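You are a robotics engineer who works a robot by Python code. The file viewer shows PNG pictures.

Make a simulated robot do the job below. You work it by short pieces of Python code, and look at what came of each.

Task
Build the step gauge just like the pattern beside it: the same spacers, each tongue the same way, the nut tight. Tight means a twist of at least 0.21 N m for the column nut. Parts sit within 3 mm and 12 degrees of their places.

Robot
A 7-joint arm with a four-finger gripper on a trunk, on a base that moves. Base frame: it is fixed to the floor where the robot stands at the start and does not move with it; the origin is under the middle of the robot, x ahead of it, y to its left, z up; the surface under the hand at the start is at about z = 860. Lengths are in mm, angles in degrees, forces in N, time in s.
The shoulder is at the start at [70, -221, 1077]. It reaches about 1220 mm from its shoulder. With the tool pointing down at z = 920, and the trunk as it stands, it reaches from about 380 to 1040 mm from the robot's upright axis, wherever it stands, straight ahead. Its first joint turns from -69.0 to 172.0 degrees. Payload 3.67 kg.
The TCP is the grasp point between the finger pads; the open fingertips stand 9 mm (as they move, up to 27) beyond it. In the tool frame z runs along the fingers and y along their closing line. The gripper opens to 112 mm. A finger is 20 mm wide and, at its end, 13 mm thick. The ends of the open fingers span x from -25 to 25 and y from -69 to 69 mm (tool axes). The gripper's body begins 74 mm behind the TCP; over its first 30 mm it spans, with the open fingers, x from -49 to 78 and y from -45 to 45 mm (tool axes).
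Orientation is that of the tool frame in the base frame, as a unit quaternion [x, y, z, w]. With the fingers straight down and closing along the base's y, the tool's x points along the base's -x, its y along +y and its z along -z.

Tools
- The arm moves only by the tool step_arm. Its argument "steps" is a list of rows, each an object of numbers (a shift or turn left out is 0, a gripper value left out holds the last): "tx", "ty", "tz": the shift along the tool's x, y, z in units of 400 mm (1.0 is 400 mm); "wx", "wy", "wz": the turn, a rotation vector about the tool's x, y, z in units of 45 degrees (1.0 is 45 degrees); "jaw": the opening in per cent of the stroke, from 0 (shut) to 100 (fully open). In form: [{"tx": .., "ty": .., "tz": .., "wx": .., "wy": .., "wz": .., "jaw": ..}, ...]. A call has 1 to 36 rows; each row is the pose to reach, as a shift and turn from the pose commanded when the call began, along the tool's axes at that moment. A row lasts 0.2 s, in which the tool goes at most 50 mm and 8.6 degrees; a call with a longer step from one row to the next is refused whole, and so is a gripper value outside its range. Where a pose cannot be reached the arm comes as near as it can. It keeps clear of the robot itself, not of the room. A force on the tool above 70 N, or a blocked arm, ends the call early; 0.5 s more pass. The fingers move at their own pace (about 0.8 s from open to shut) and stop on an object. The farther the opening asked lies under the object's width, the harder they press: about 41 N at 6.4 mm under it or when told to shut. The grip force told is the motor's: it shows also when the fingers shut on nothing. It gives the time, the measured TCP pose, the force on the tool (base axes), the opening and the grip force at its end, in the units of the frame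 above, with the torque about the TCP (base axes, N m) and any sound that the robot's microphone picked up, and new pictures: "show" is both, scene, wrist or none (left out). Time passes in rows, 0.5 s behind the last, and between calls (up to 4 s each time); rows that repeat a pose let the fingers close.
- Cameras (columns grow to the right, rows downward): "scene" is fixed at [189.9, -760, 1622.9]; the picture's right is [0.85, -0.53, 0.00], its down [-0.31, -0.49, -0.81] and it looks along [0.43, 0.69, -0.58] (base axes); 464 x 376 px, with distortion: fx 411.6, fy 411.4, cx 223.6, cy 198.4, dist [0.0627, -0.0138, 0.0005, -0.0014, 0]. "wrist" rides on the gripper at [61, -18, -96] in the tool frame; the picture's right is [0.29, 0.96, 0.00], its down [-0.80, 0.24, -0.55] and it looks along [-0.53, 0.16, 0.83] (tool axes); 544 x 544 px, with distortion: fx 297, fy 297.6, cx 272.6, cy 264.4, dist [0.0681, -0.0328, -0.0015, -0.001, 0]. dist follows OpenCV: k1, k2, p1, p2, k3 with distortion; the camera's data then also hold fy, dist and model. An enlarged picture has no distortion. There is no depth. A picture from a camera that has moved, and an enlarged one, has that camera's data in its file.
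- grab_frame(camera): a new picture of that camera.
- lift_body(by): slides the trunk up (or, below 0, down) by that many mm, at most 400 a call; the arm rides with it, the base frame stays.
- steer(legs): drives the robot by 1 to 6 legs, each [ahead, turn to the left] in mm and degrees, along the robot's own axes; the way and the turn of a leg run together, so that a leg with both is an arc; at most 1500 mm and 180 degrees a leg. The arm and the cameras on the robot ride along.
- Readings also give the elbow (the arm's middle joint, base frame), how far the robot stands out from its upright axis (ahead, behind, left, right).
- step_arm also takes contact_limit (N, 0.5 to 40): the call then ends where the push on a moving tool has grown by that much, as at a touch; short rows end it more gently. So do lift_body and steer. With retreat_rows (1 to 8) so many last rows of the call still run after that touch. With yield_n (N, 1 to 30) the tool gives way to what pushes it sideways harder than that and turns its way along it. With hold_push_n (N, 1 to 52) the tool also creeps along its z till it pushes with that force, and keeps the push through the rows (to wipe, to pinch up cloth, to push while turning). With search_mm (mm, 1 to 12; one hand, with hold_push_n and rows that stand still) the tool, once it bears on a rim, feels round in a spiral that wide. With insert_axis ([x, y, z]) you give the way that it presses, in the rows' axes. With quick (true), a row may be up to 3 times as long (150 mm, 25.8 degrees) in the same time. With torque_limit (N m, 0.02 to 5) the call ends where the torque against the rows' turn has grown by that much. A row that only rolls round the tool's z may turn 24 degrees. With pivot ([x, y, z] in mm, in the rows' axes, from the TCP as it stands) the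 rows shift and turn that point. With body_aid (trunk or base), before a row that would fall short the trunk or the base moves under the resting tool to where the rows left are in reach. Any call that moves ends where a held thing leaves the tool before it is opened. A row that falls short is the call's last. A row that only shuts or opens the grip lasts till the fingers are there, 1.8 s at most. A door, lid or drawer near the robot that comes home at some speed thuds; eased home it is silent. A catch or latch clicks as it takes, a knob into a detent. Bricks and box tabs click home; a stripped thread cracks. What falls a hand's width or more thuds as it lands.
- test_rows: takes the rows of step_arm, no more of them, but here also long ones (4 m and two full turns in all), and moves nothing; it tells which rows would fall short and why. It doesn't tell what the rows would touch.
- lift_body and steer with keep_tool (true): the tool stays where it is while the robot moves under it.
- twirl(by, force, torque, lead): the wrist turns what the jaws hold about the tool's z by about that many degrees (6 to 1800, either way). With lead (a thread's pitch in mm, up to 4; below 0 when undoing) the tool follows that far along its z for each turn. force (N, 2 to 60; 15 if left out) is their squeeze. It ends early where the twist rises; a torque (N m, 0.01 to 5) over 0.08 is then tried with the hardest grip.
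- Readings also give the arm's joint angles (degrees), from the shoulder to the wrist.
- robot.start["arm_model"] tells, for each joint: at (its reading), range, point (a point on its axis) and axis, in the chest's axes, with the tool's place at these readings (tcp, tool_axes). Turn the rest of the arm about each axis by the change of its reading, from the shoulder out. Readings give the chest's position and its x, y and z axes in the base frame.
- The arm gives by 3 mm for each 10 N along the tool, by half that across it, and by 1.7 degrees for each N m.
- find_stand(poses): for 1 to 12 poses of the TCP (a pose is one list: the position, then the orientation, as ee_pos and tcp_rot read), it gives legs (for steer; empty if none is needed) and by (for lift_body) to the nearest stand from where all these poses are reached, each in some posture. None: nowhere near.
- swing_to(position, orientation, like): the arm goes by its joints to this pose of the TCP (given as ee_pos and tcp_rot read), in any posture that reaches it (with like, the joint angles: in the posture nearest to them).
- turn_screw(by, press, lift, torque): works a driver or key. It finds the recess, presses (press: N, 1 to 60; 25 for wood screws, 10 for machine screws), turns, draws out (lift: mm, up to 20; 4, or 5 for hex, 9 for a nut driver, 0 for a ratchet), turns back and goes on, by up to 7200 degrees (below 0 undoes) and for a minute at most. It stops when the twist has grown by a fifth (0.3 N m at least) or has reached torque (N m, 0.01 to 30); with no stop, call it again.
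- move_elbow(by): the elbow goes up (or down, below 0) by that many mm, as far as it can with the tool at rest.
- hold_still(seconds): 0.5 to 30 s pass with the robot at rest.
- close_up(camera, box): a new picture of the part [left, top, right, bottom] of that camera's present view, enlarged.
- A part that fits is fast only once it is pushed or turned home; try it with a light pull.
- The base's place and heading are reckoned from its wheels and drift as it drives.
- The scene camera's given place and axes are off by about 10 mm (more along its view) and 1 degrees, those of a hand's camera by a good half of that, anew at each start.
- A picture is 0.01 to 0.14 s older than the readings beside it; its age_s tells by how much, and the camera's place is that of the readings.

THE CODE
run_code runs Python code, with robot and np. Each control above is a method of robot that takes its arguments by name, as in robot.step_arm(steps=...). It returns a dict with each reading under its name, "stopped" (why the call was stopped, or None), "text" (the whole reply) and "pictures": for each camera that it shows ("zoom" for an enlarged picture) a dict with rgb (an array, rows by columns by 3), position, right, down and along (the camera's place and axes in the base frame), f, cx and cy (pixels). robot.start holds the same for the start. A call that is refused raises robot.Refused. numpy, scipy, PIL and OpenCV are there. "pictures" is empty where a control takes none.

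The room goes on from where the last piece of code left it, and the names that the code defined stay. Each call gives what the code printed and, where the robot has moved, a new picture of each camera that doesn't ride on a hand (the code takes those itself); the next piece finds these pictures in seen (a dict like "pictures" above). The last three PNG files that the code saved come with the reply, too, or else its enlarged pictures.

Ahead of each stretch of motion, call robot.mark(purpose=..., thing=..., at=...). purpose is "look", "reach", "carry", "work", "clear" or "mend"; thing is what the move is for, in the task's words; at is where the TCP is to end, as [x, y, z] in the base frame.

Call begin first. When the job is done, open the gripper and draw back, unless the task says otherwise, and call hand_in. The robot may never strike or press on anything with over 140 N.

Request:
begin()

```text
The code runs in /workdir/runs/start0.
t: 0.0
ee_pos: [616.5, 84.1, 1300.1]
tcp_rot: [0.0, 1.0, 0.0, 0.001]
ft_force: [0.2, 0.2, -0.8]
moment: [0.01, -0.05, 0.0]
grip_width: 112.1
gripper_force: 0.1
joint angles: [167.1, -2.7, 32.8, 88.5, -4.8, -79.2, 33.5]
elbow: [216.8, -178.8, 1576.1]
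trunk travel left (down, up): [-525.0, 315.0]
robot x, y, heading: [-0.2, -0.3, -0.3]
stands out: [676.0, 280.0, 300.0, 300.0]
chest position: [1.2, 0.9, 1076.8]
chest axes: [[1.0, 0.0, -0.0001], [0.0, 1.0, 0.0001], [0.0001, -0.0001, 1.0]]
at 0 s; pictures: scene
```

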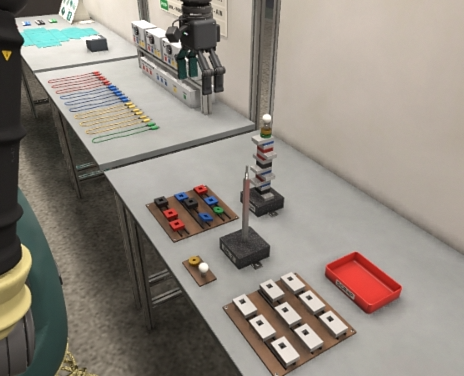

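```python
import numpy as np
from PIL import Image
print(robot.start.keys())
print(robot.start['text'] if 'text' in robot.start else '')
print(robot.start['arm_model'])
for k,v in robot.start['pictures'].items():
    print(k, {a:(b if a!='rgb' else b.shape) for a,b in v.items()})
r=robot.close_up(camera='scene', box=[215,105,315,225])
print({a:(b if a!='rgb' else b.shape) for a,b in r['pictures']['zoom'].items()})
z1=r['pictures']['zoom']
Image.fromarray(z1['rgb']).save('a.png')
r=robot.close_up(camera='scene', box=[140,170,250,290])
z2=r['pictures']['zoom']
Image.fromarray(z2['rgb']).save('b.png')
r=robot.grab_frame(camera='wrist')
w0=r['pictures']['wrist']
print({a:(b if a!='rgb' else b.shape) for a,b in w0.items()})
Image.fromarray(w0['rgb']).save('c.png')
```

```text
dict_keys(['stopped', 'text', 't', 'ee_pos', 'tcp_rot', 'ft_force', 'moment', 'grip_width', 'gripper_force', 'joint angles', 'elbow', 'trunk travel left (down, up)', 'robot x, y, heading', 'stands out', 'chest position', 'chest axes', 'pictures', 'arm_model'])
t: 0.0
ee_pos: [616.5, 84.1, 1300.1]
tcp_rot: [0.0, 1.0, 0.0, 0.001]
ft_force: [0.2, 0.2, -0.8]
moment: [0.01, -0.05, 0.0]
grip_width: 112.1
gripper_force: 0.1
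joint angles: [167.1, -2.7, 32.8, 88.5, -4.8, -79.2, 33.5]
elbow: [216.8, -178.8, 1576.1]
trunk travel left (down, up): [-525.0, 315.0]
robot x, y, heading: [-0.2, -0.3, -0.3]
stands out: [676.0, 280.0, 300.0, 300.0]
chest position: [1.2, 0.9, 1076.8]
chest axes: [[1.0, 0.0, -0.0001], [0.0, 1.0, 0.0001], [0.0001, -0.0001, 1.0]]
{'at': [167.06, -2.69, 32.77, 88.48, -4.84, -79.19, 33.48], 'range': [[-66.0, 170.0], [-23.0, 147.0], [-147.0, 147.0], [2.0, 144.0], [-164.0, 164.0], [-115.0, 115.0], [-172.0, 172.0]], 'point': [[69.9, -136.0, 0.1], [69.9, -221.3, 0.1], [104.7, -214.0, 152.0], [215.9, -177.1, 498.6], [349.2, -92.7, 505.6], [616.6, 84.2, 444.5], [616.6, 84.2, 389.5]], 'axis': [[0.0, -1.0, 0.0001], [0.9746, 0.0, -0.2239], [0.2236, 0.0471, 0.9735], [-0.5364, 0.8399, 0.0826], [0.8194, 0.5417, -0.1873], [0.5515, -0.8342, 0.0003], [0.0004, -0.0001, -1.0]], 'slides': [False, False, False, False, False, False, False], 'tcp': [616.7, 84.1, 223.0], 'tool_axes': [[-1.0, 0.0001, -0.0004], [0.0001, 1.0, -0.0001], [0.0004, -0.0001, -1.0]]}
scene {'position': array([ 189.9, -760. , 1622.9]), 'right': array([ 0.85  , -0.5268,  0.    ]), 'down': array([-0.3053, -0.4926, -0.8149]), 'along': array([ 0.4293,  0.6927, -0.5796]), 'f': 411.6, 'cx': 223.6, 'cy': 198.4, 'fy': 411.4, 'dist': array([ 0.0627, -0.0138,  0.0005, -0.0014,  0.    ]), 'model': 'radial', 'age_s': 0.06, 'rgb': (376, 464, 3)}
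wrist {'position': array([ 557.1,   64.8, 1394.9]), 'right': array([-2.877e-01,  9.577e-01,  6.000e-04]), 'down': array([0.7974, 0.2392, 0.5539]), 'along': array([ 0.5304,  0.1598, -0.8325]), 'f': 297.0, 'cx': 272.6, 'cy': 264.4, 'fy': 297.6, 'dist': array([ 0.0681, -0.0328, -0.0015, -0.001 ,  0.    ]), 'model': 'radial', 'age_s': 0.05, 'rgb': (544, 544, 3)}
{'position': array([ 189.9, -760. , 1622.9]), 'right': array([ 0.85  , -0.5268,  0.    ]), 'down': array([-0.3053, -0.4926, -0.8149]), 'along': array([ 0.4293,  0.6927, -0.5796]), 'f': 1306.6, 'cx': 100.8, 'cy': 295.7, 'age_s': 0.06, 'rgb': (380, 464, 3)}
{'position': array([ 557.1,   64.8, 1394.9]), 'right': array([-2.877e-01,  9.577e-01,  6.000e-04]), 'down': array([0.7974, 0.2392, 0.5539]), 'along': array([ 0.5304,  0.1598, -0.8325]), 'f': 297.0, 'cx': 272.6, 'cy': 264.4, 'fy': 297.6, 'dist': array([ 0.0681, -0.0328, -0.0015, -0.001 ,  0.    ]), 'model': 'radial', 'age_s': 0.05, 'rgb': (544, 544, 3)}
at 0 s; pictures: a.png, b.png, c.png
```

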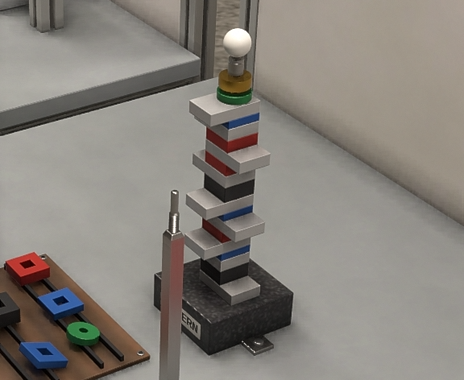

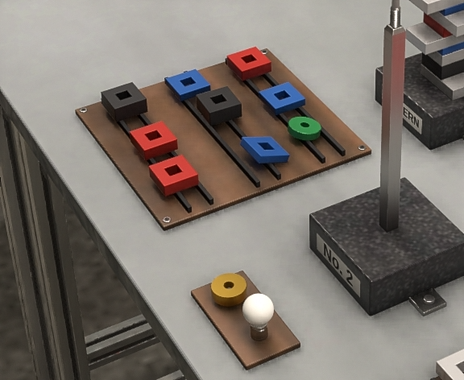

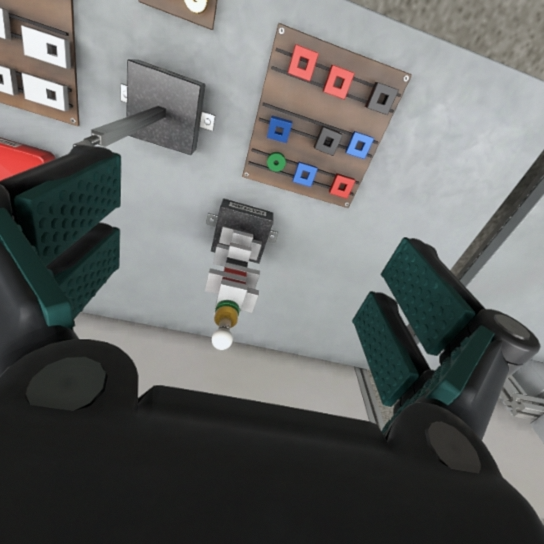

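```python
def cu(cam, box, name, up=2):
    r=robot.close_up(camera=cam, box=box)
    z=r['pictures']['zoom']
    im=Image.fromarray(z['rgb'])
    if up!=1: im=im.resize((im.width*up, im.height*up), Image.BICUBIC)
    im.save(name)
    print(name,{a:(b if a!='rgb' else b.shape) for a,b in z.items() if a in('f','cx','cy','rgb')})
    return z
zs1=cu('scene',[228,108,304,168],'a.png')
zs2=cu('scene',[228,155,304,217],'b.png')
zw1=cu('wrist',[170,185,305,360],'c.png')
```

```text
a.png {'f': 2516.6, 'cx': -27.0, 'cy': 558.5, 'rgb': (380, 464, 3)}
b.png {'f': 2516.6, 'cx': -27.0, 'cy': 265.7, 'rgb': (380, 464, 3)}
c.png {'f': 930.6, 'cx': 380.6, 'cy': 246.5, 'rgb': (544, 544, 3)}
at 0 s; pictures: a.png, b.png, c.png
```

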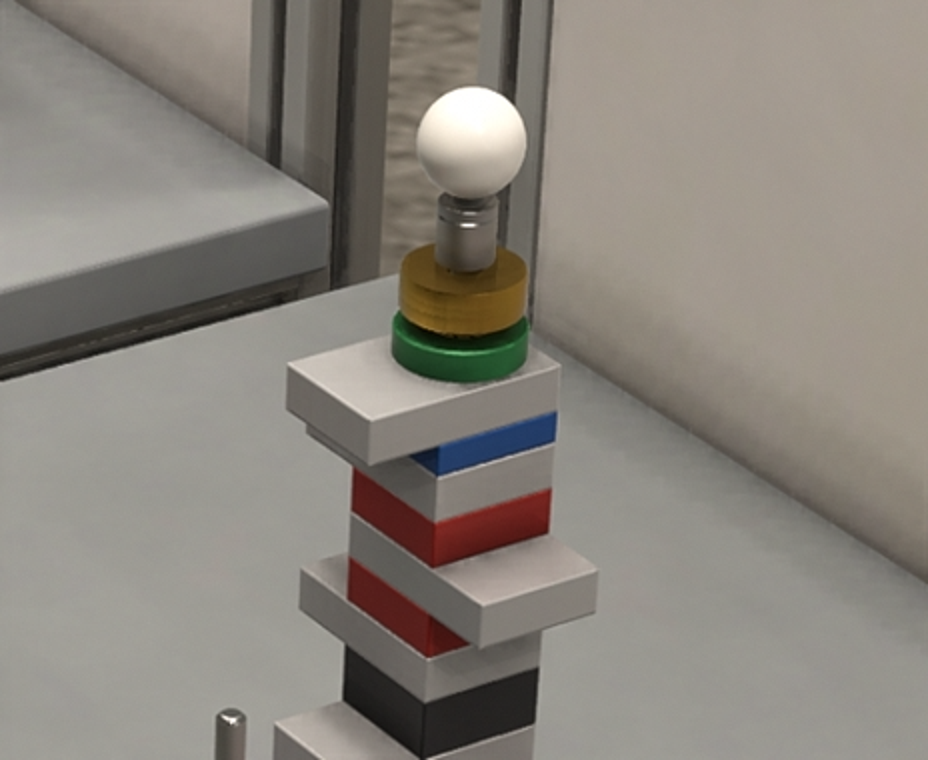

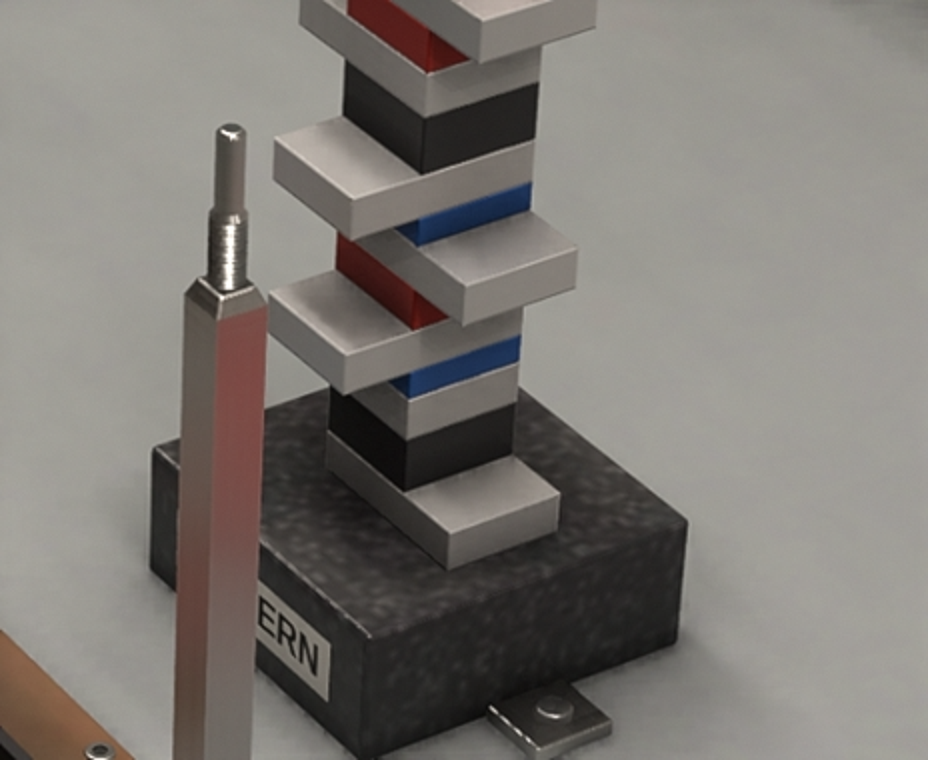

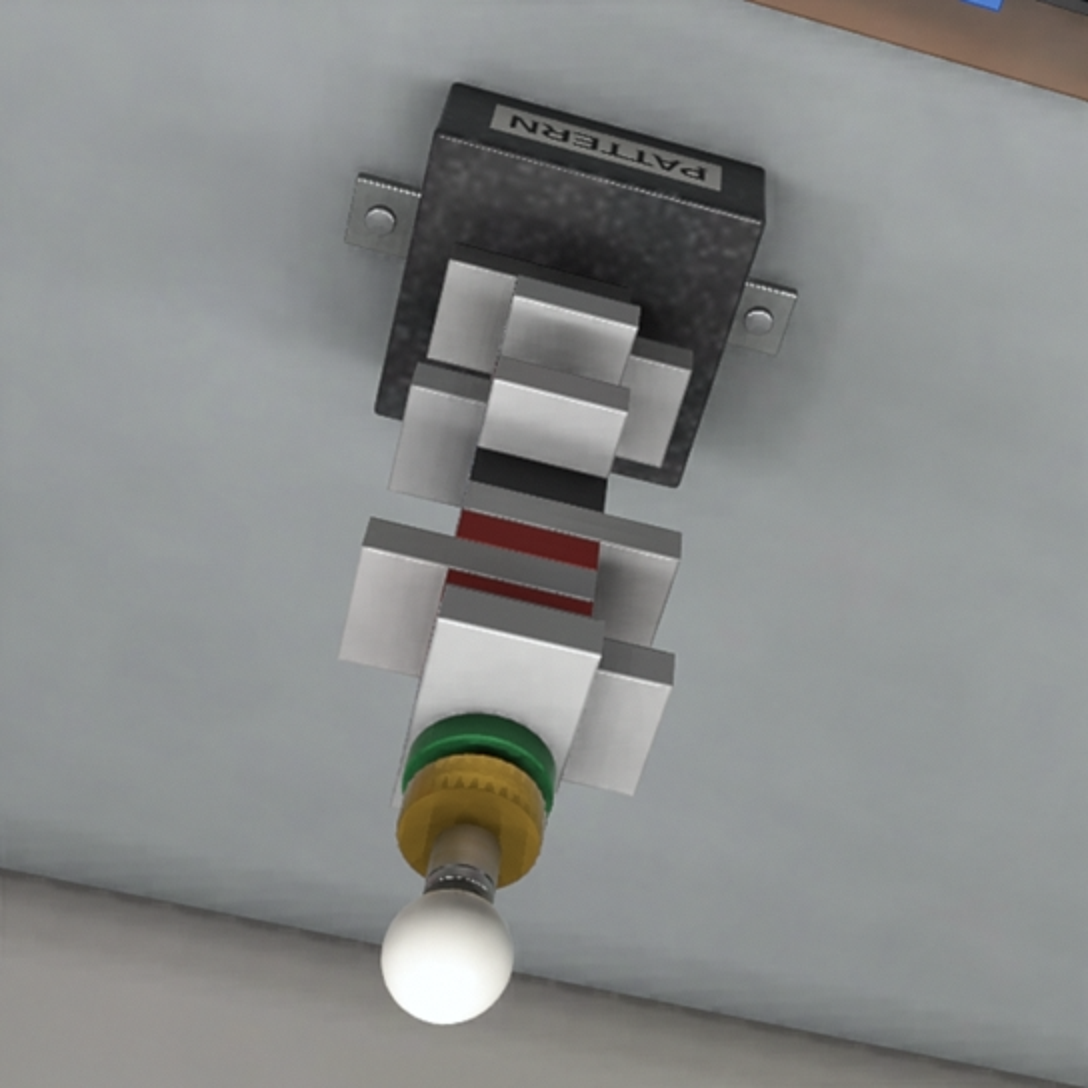

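```python
zs3=cu('scene',[215,265,365,376],'a.png')
zw2=cu('wrist',[235,15,420,215],'b.png')
zw3=cu('wrist',[0,0,230,200],'c.png')
```

```text
a.png {'f': 1282.1, 'cx': 26.6, 'cy': -186.5, 'rgb': (380, 464, 3)}
b.png {'f': 841.2, 'cx': 119.3, 'cy': 681.2, 'rgb': (544, 544, 3)}
c.png {'f': 725.1, 'cx': 643.9, 'cy': 658.6, 'rgb': (544, 544, 3)}
at 0 s; pictures: a.png, b.png, c.png
```

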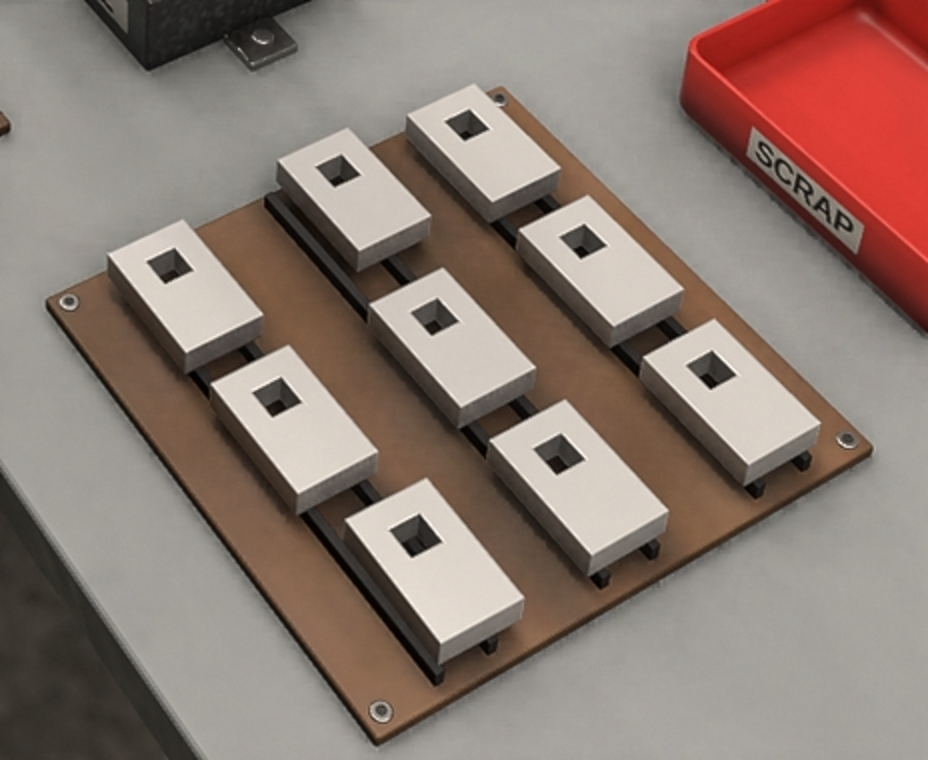

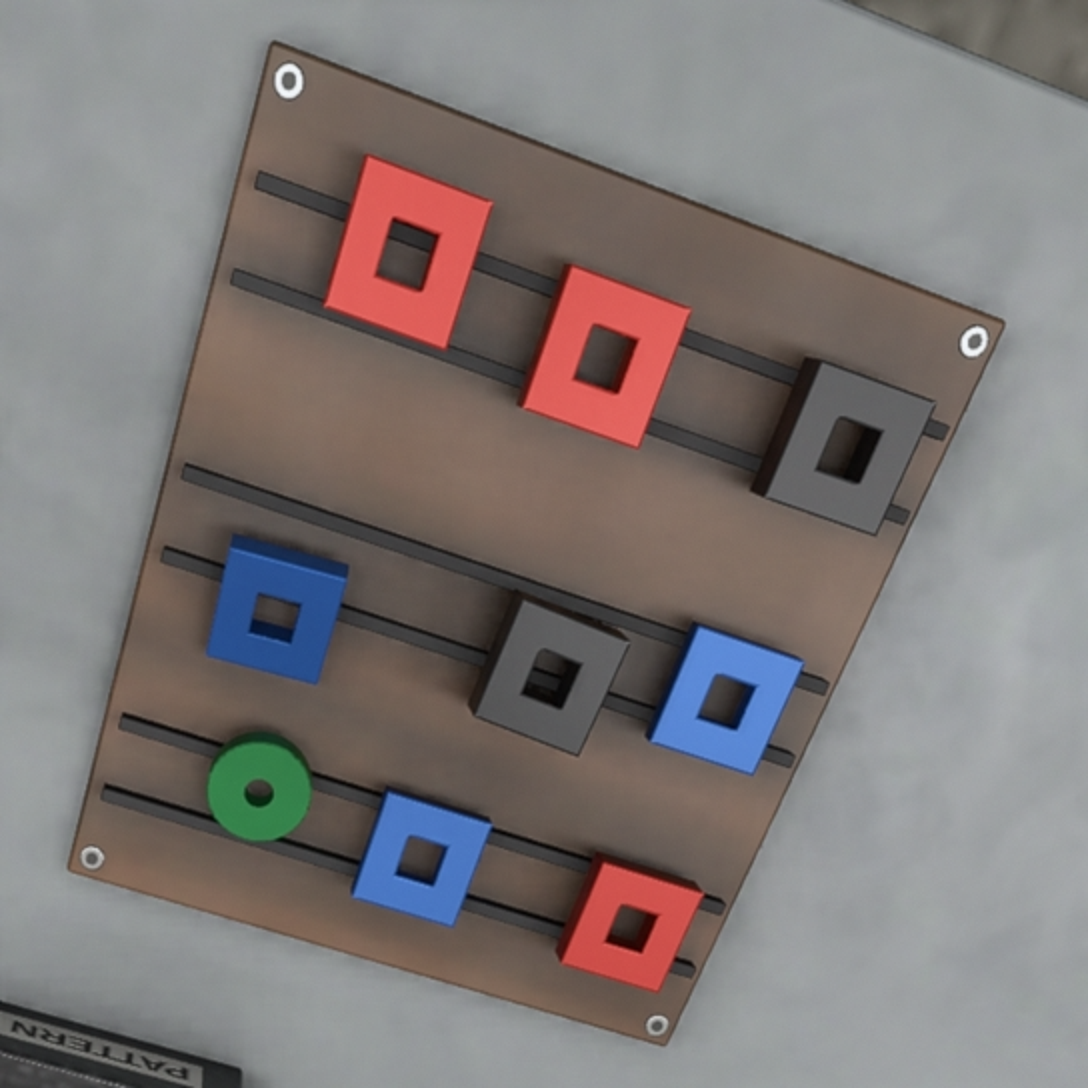

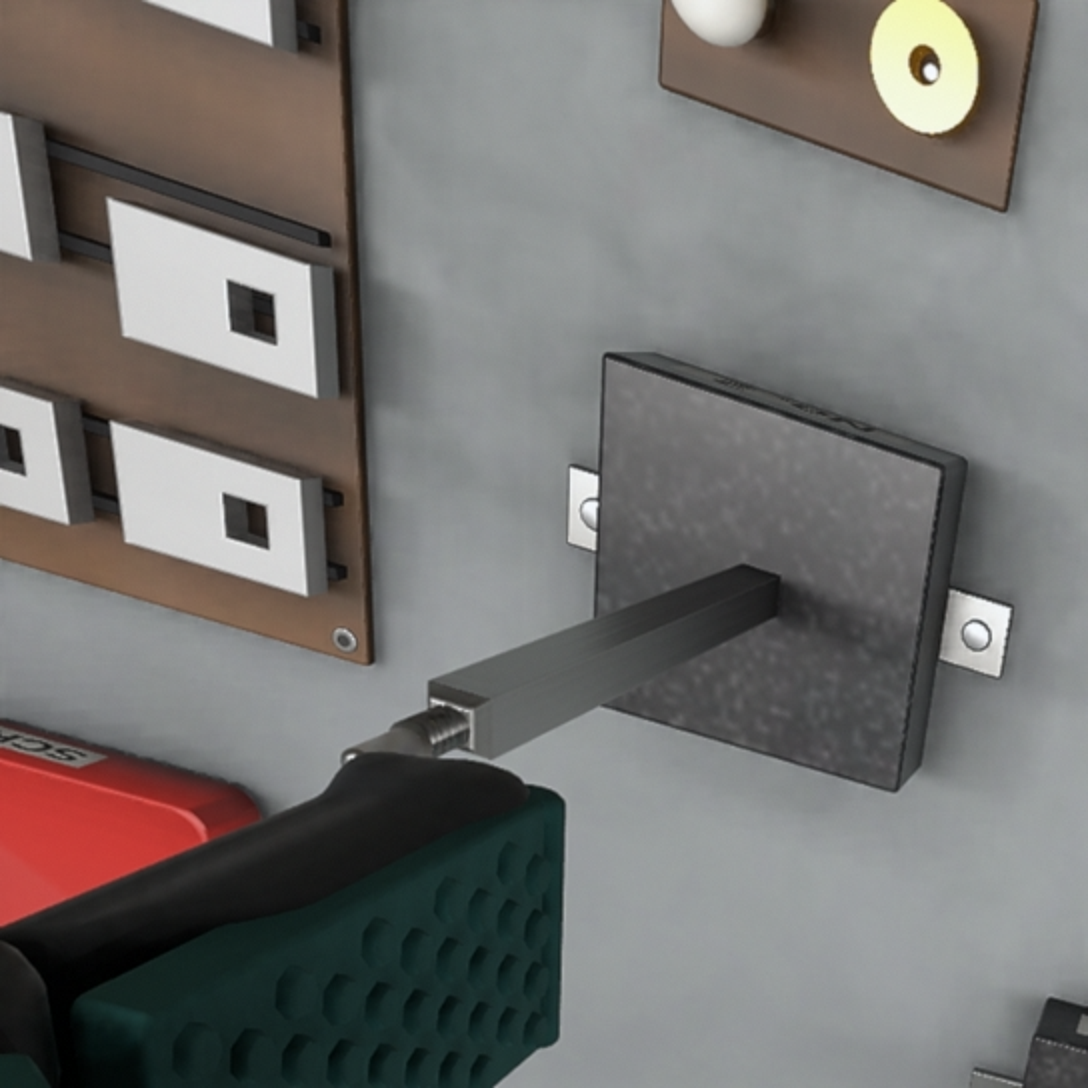

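```python
import time, cv2, pickle
from scipy.spatial.transform import Rotation as Rot
def camR(c): return np.array([c['right'],c['down'],c['along']]).T
def ray(c,u,v):
    if 'dist' in c:
        K=np.array([[c['f'],0,c['cx']],[0,c['fy'],c['cy']],[0,0,1]])
        x,y=cv2.undistortPoints(np.array([[[u,v]]],float),K,np.array(c['dist']))[0,0]
    else:
        x=(u-c['cx'])/c['f']; y=(v-c['cy'])/c['f']
    d=camR(c)@np.array([x,y,1.]); return np.array(c['position']),d/np.linalg.norm(d)
def onz(c,u,v,z):
    o,d=ray(c,u,v); return o+d*(z-o[2])/d[2]
def tri(rs):
    A=np.zeros((3,3));b=np.zeros(3)
    for o,d in rs:
        M=np.eye(3)-np.outer(d,d);A+=M;b+=M@o
    p=np.linalg.solve(A,b)
    return p,[float(np.linalg.norm(np.cross(p-o,d))) for o,d in rs]
np.set_printoptions(precision=2,suppress=True,linewidth=160)
h=lambda u,v:((u+.5)/2-.5,(v+.5)/2-.5)
print('ball',tri([ray(zs1,*h(471,142)),ray(zw1,*h(447,957))]))
print('pat base corner -x-y top',tri([ray(zs2,*h(368,640)),ray(zw1,*h(440,137))]))
print('pat base corner +x-y top',tri([ray(zs2,*h(688,521)),ray(zw1,*h(375,411))]))
print('pat base corner -x+y top',tri([ray(zs2,*h(153,448)),ray(zw1,*h(762,222))]))
print('tray screw -x-y',tri([ray(z2,166,219),ray(zw2,*h(288,80))]))
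print('tray screw -x+y',tri([ray(z2,83,110),ray(zw2,*h(973,341))]))
print('tray screw +x-y',tri([ray(z2,361,151),ray(zw2,*h(91,857))]))
print('pin top',tri([ray(zs2,*h(231,128)),ray(zw3,*h(348,757))]))
print('no2 base',tri([ray(z2,370,280),ray(zw3,*h(605,354))]),tri([ray(z2,310,214),ray(zw3,*h(943,465))]))
print('tongue tray',tri([ray(zs3,*h(499,99)),ray(zw3,*h(344,639))]))
print('nut',tri([ray(z2,229,285),ray(zw3,*h(924,65))]))
g1=cu('scene',[160,0,250,110],'a.png')
g2=cu('scene',[170,245,230,295],'b.png')
g3=cu('scene',[140,178,245,245],'c.png')
```

```text
ball (array([ 853.55,   86.24, 1134.19]), [3.0777052595965793, 3.07770525959704])
pat base corner -x-y top (array([798.55,  34.59, 878.41]), [5.974729067028899, 5.974729067028962])
pat base corner +x-y top (array([898.87,  33.26, 877.12]), [5.70477109581385, 5.704771095814064])
pat base corner -x+y top (array([799.28, 133.73, 877.5 ]), [7.3119024496670235, 7.311902449667083])
tray screw -x-y (array([527.69,  63.46, 858.09]), [8.18735360126067, 8.187353601260776])
tray screw -x+y (array([529.67, 257.5 , 858.31]), [10.415774425164672, 10.415774425164775])
tray screw +x-y (array([737.64,  64.54, 844.58]), [6.598164011119873, 6.598164011119602])
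pin top (array([ 668.73,  -81.23, 1124.4 ]), [5.905090071687928, 5.905090071687843])
no2 base (array([ 620.14, -127.3 ,  890.11]), [6.275264082189185, 6.275264082189114]) (array([621.3 , -29.85, 887.66]), [7.806186479654599, 7.806186479654624])
tongue tray (array([ 732.44, -222.41,  854.85]), [4.9827760607783205, 4.982776060778153])
nut (array([529.46, -53.12, 871.29]), [7.4512229199664475, 7.451222919966836])
a.png {'f': 1449.4, 'cx': 296.9, 'cy': 690.1, 'rgb': (380, 464, 3)}
b.png {'f': 3148.4, 'cx': 411.9, 'cy': -356.2, 'rgb': (380, 464, 3)}
c.png {'f': 1825.0, 'cx': 369.2, 'cy': 132.2, 'rgb': (380, 464, 3)}
at 0 s; pictures: a.png, b.png, c.png
```

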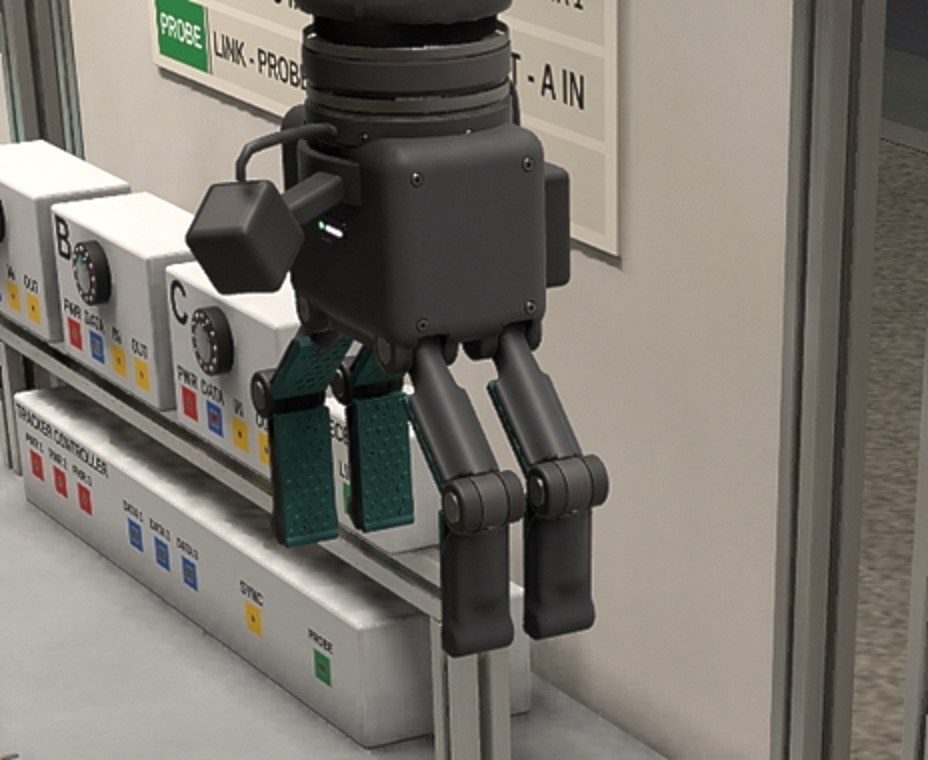

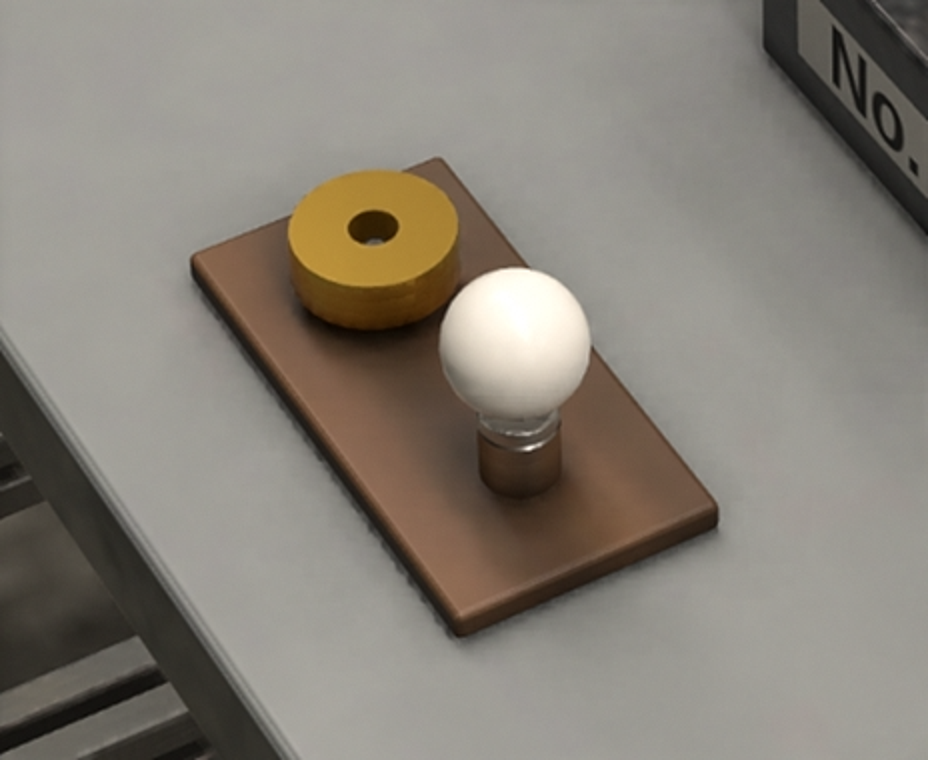

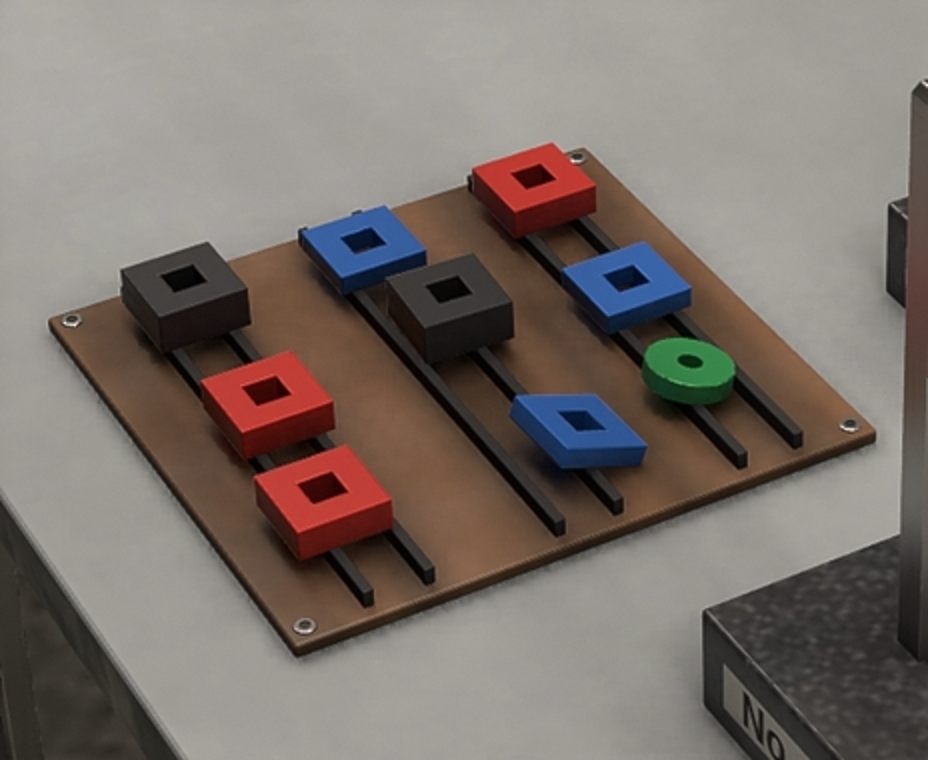

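```python
open('lib.py','w').write('''
import numpy as np, cv2
from PIL import Image
from scipy.spatial.transform import Rotation as Rot
''')
STATE={'r':robot.start}
def mosaic(cam, box, zoom=5.0):
    W,H=(464,376) if cam=='scene' else (544,544)
    f0=411.6 if cam=='scene' else 297.0
    tw,th=W/zoom,H/zoom
    nx=max(1,int(np.ceil((box[2]-box[0]-tw)/(tw*0.88)))+1); ny=max(1,int(np.ceil((box[3]-box[1]-th)/(th*0.88)))+1)
    xs=np.linspace(box[0],box[2]-tw,nx) if nx>1 else [(box[0]+box[2]-tw)/2]
    ys=np.linspace(box[1],box[3]-th,ny) if ny>1 else [(box[1]+box[3]-th)/2]
    tiles=[]
    for y in ys:
        for x in xs:
            x=min(max(x,0),W-tw); y=min(max(y,0),H-th)
            r=robot.close_up(camera=cam,box=[float(x),float(y),float(x+tw),float(y+th)])
            tiles.append(r['pictures']['zoom'])
    F=f0*zoom
    x0=min(-t['cx']/t['f'] for t in tiles); x1=max((t['rgb'].shape[1]-1-t['cx'])/t['f'] for t in tiles)
    y0=min(-t['cy']/t['f'] for t in tiles); y1=max((t['rgb'].shape[0]-1-t['cy'])/t['f'] for t in tiles)
    w=int((x1-x0)*F)+1; hh=int((y1-y0)*F)+1; cx=-x0*F; cy=-y0*F
    acc=np.zeros((hh,w,3),np.float32); wt=np.zeros((hh,w),np.float32)
    for t in tiles:
        s=F/t['f']; M=np.array([[s,0,cx-s*t['cx']],[0,s,cy-s*t['cy']]])
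        a,b=t['rgb'].shape[:2]
        wy=np.minimum(np.arange(a)+1,a-np.arange(a)).clip(0,30)**2; wx=np.minimum(np.arange(b)+1,b-np.arange(b)).clip(0,30)**2
        ww=np.outer(wy,wx).astype(np.float32)
        im=cv2.warpAffine(t['rgb'].astype(np.float32),M,(w,hh),flags=cv2.INTER_CUBIC,borderMode=cv2.BORDER_REPLICATE)
        ww=cv2.warpAffine(ww,M,(w,hh),flags=cv2.INTER_LINEAR)
        acc+=im*ww[...,None]; wt+=ww
    img=(acc/np.maximum(wt,1e-6)[...,None]).clip(0,255).astype(np.uint8)
    t=tiles[0]
    out=dict(rgb=img,f=F,cx=cx,cy=cy,cam=cam,mask=wt>0.5,**{k:np.array(t[k]) for k in('position','right','down','along')})
    rr=STATE['r']; out['tp']=np.array(rr['ee_pos'],float); out['tq']=np.array(rr['tcp_rot'],float); out['gw']=rr['grip_width']; out['q']=np.array(rr['joint angles'])
    return out
t0=time.time()
S0=mosaic('scene',[125,0,415,376],6)
W0=mosaic('wrist',[0,0,544,460],4)
print(time.time()-t0,S0['rgb'].shape,W0['rgb'].shape)
pickle.dump((S0,W0),open('m0.pkl','wb'))
Image.fromarray(S0['rgb']).save('a.png');Image.fromarray(W0['rgb']).save('b.png')
print(robot.start['ee_pos'],robot.start['tcp_rot'], W0['position'],W0['right'])
r=robot.close_up(camera='wrist',box=[0,0,100,100]); print(r.keys(), r['text'])
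```

```text
72.37968063354492 (2235, 1726, 3) (1801, 2123, 3)
[616.5, 84.1, 1300.1] [0.0, 1.0, 0.0, 0.001] [ 557.1   64.8 1394.9] [-0.29  0.96  0.  ]
dict_keys(['stopped', 'text', '5.56 times; it has an f, cx and cy of its own', 'pictures']) 5.56 times; it has an f, cx and cy of its own
at 0 s; pictures: none, as the robot has not moved
```

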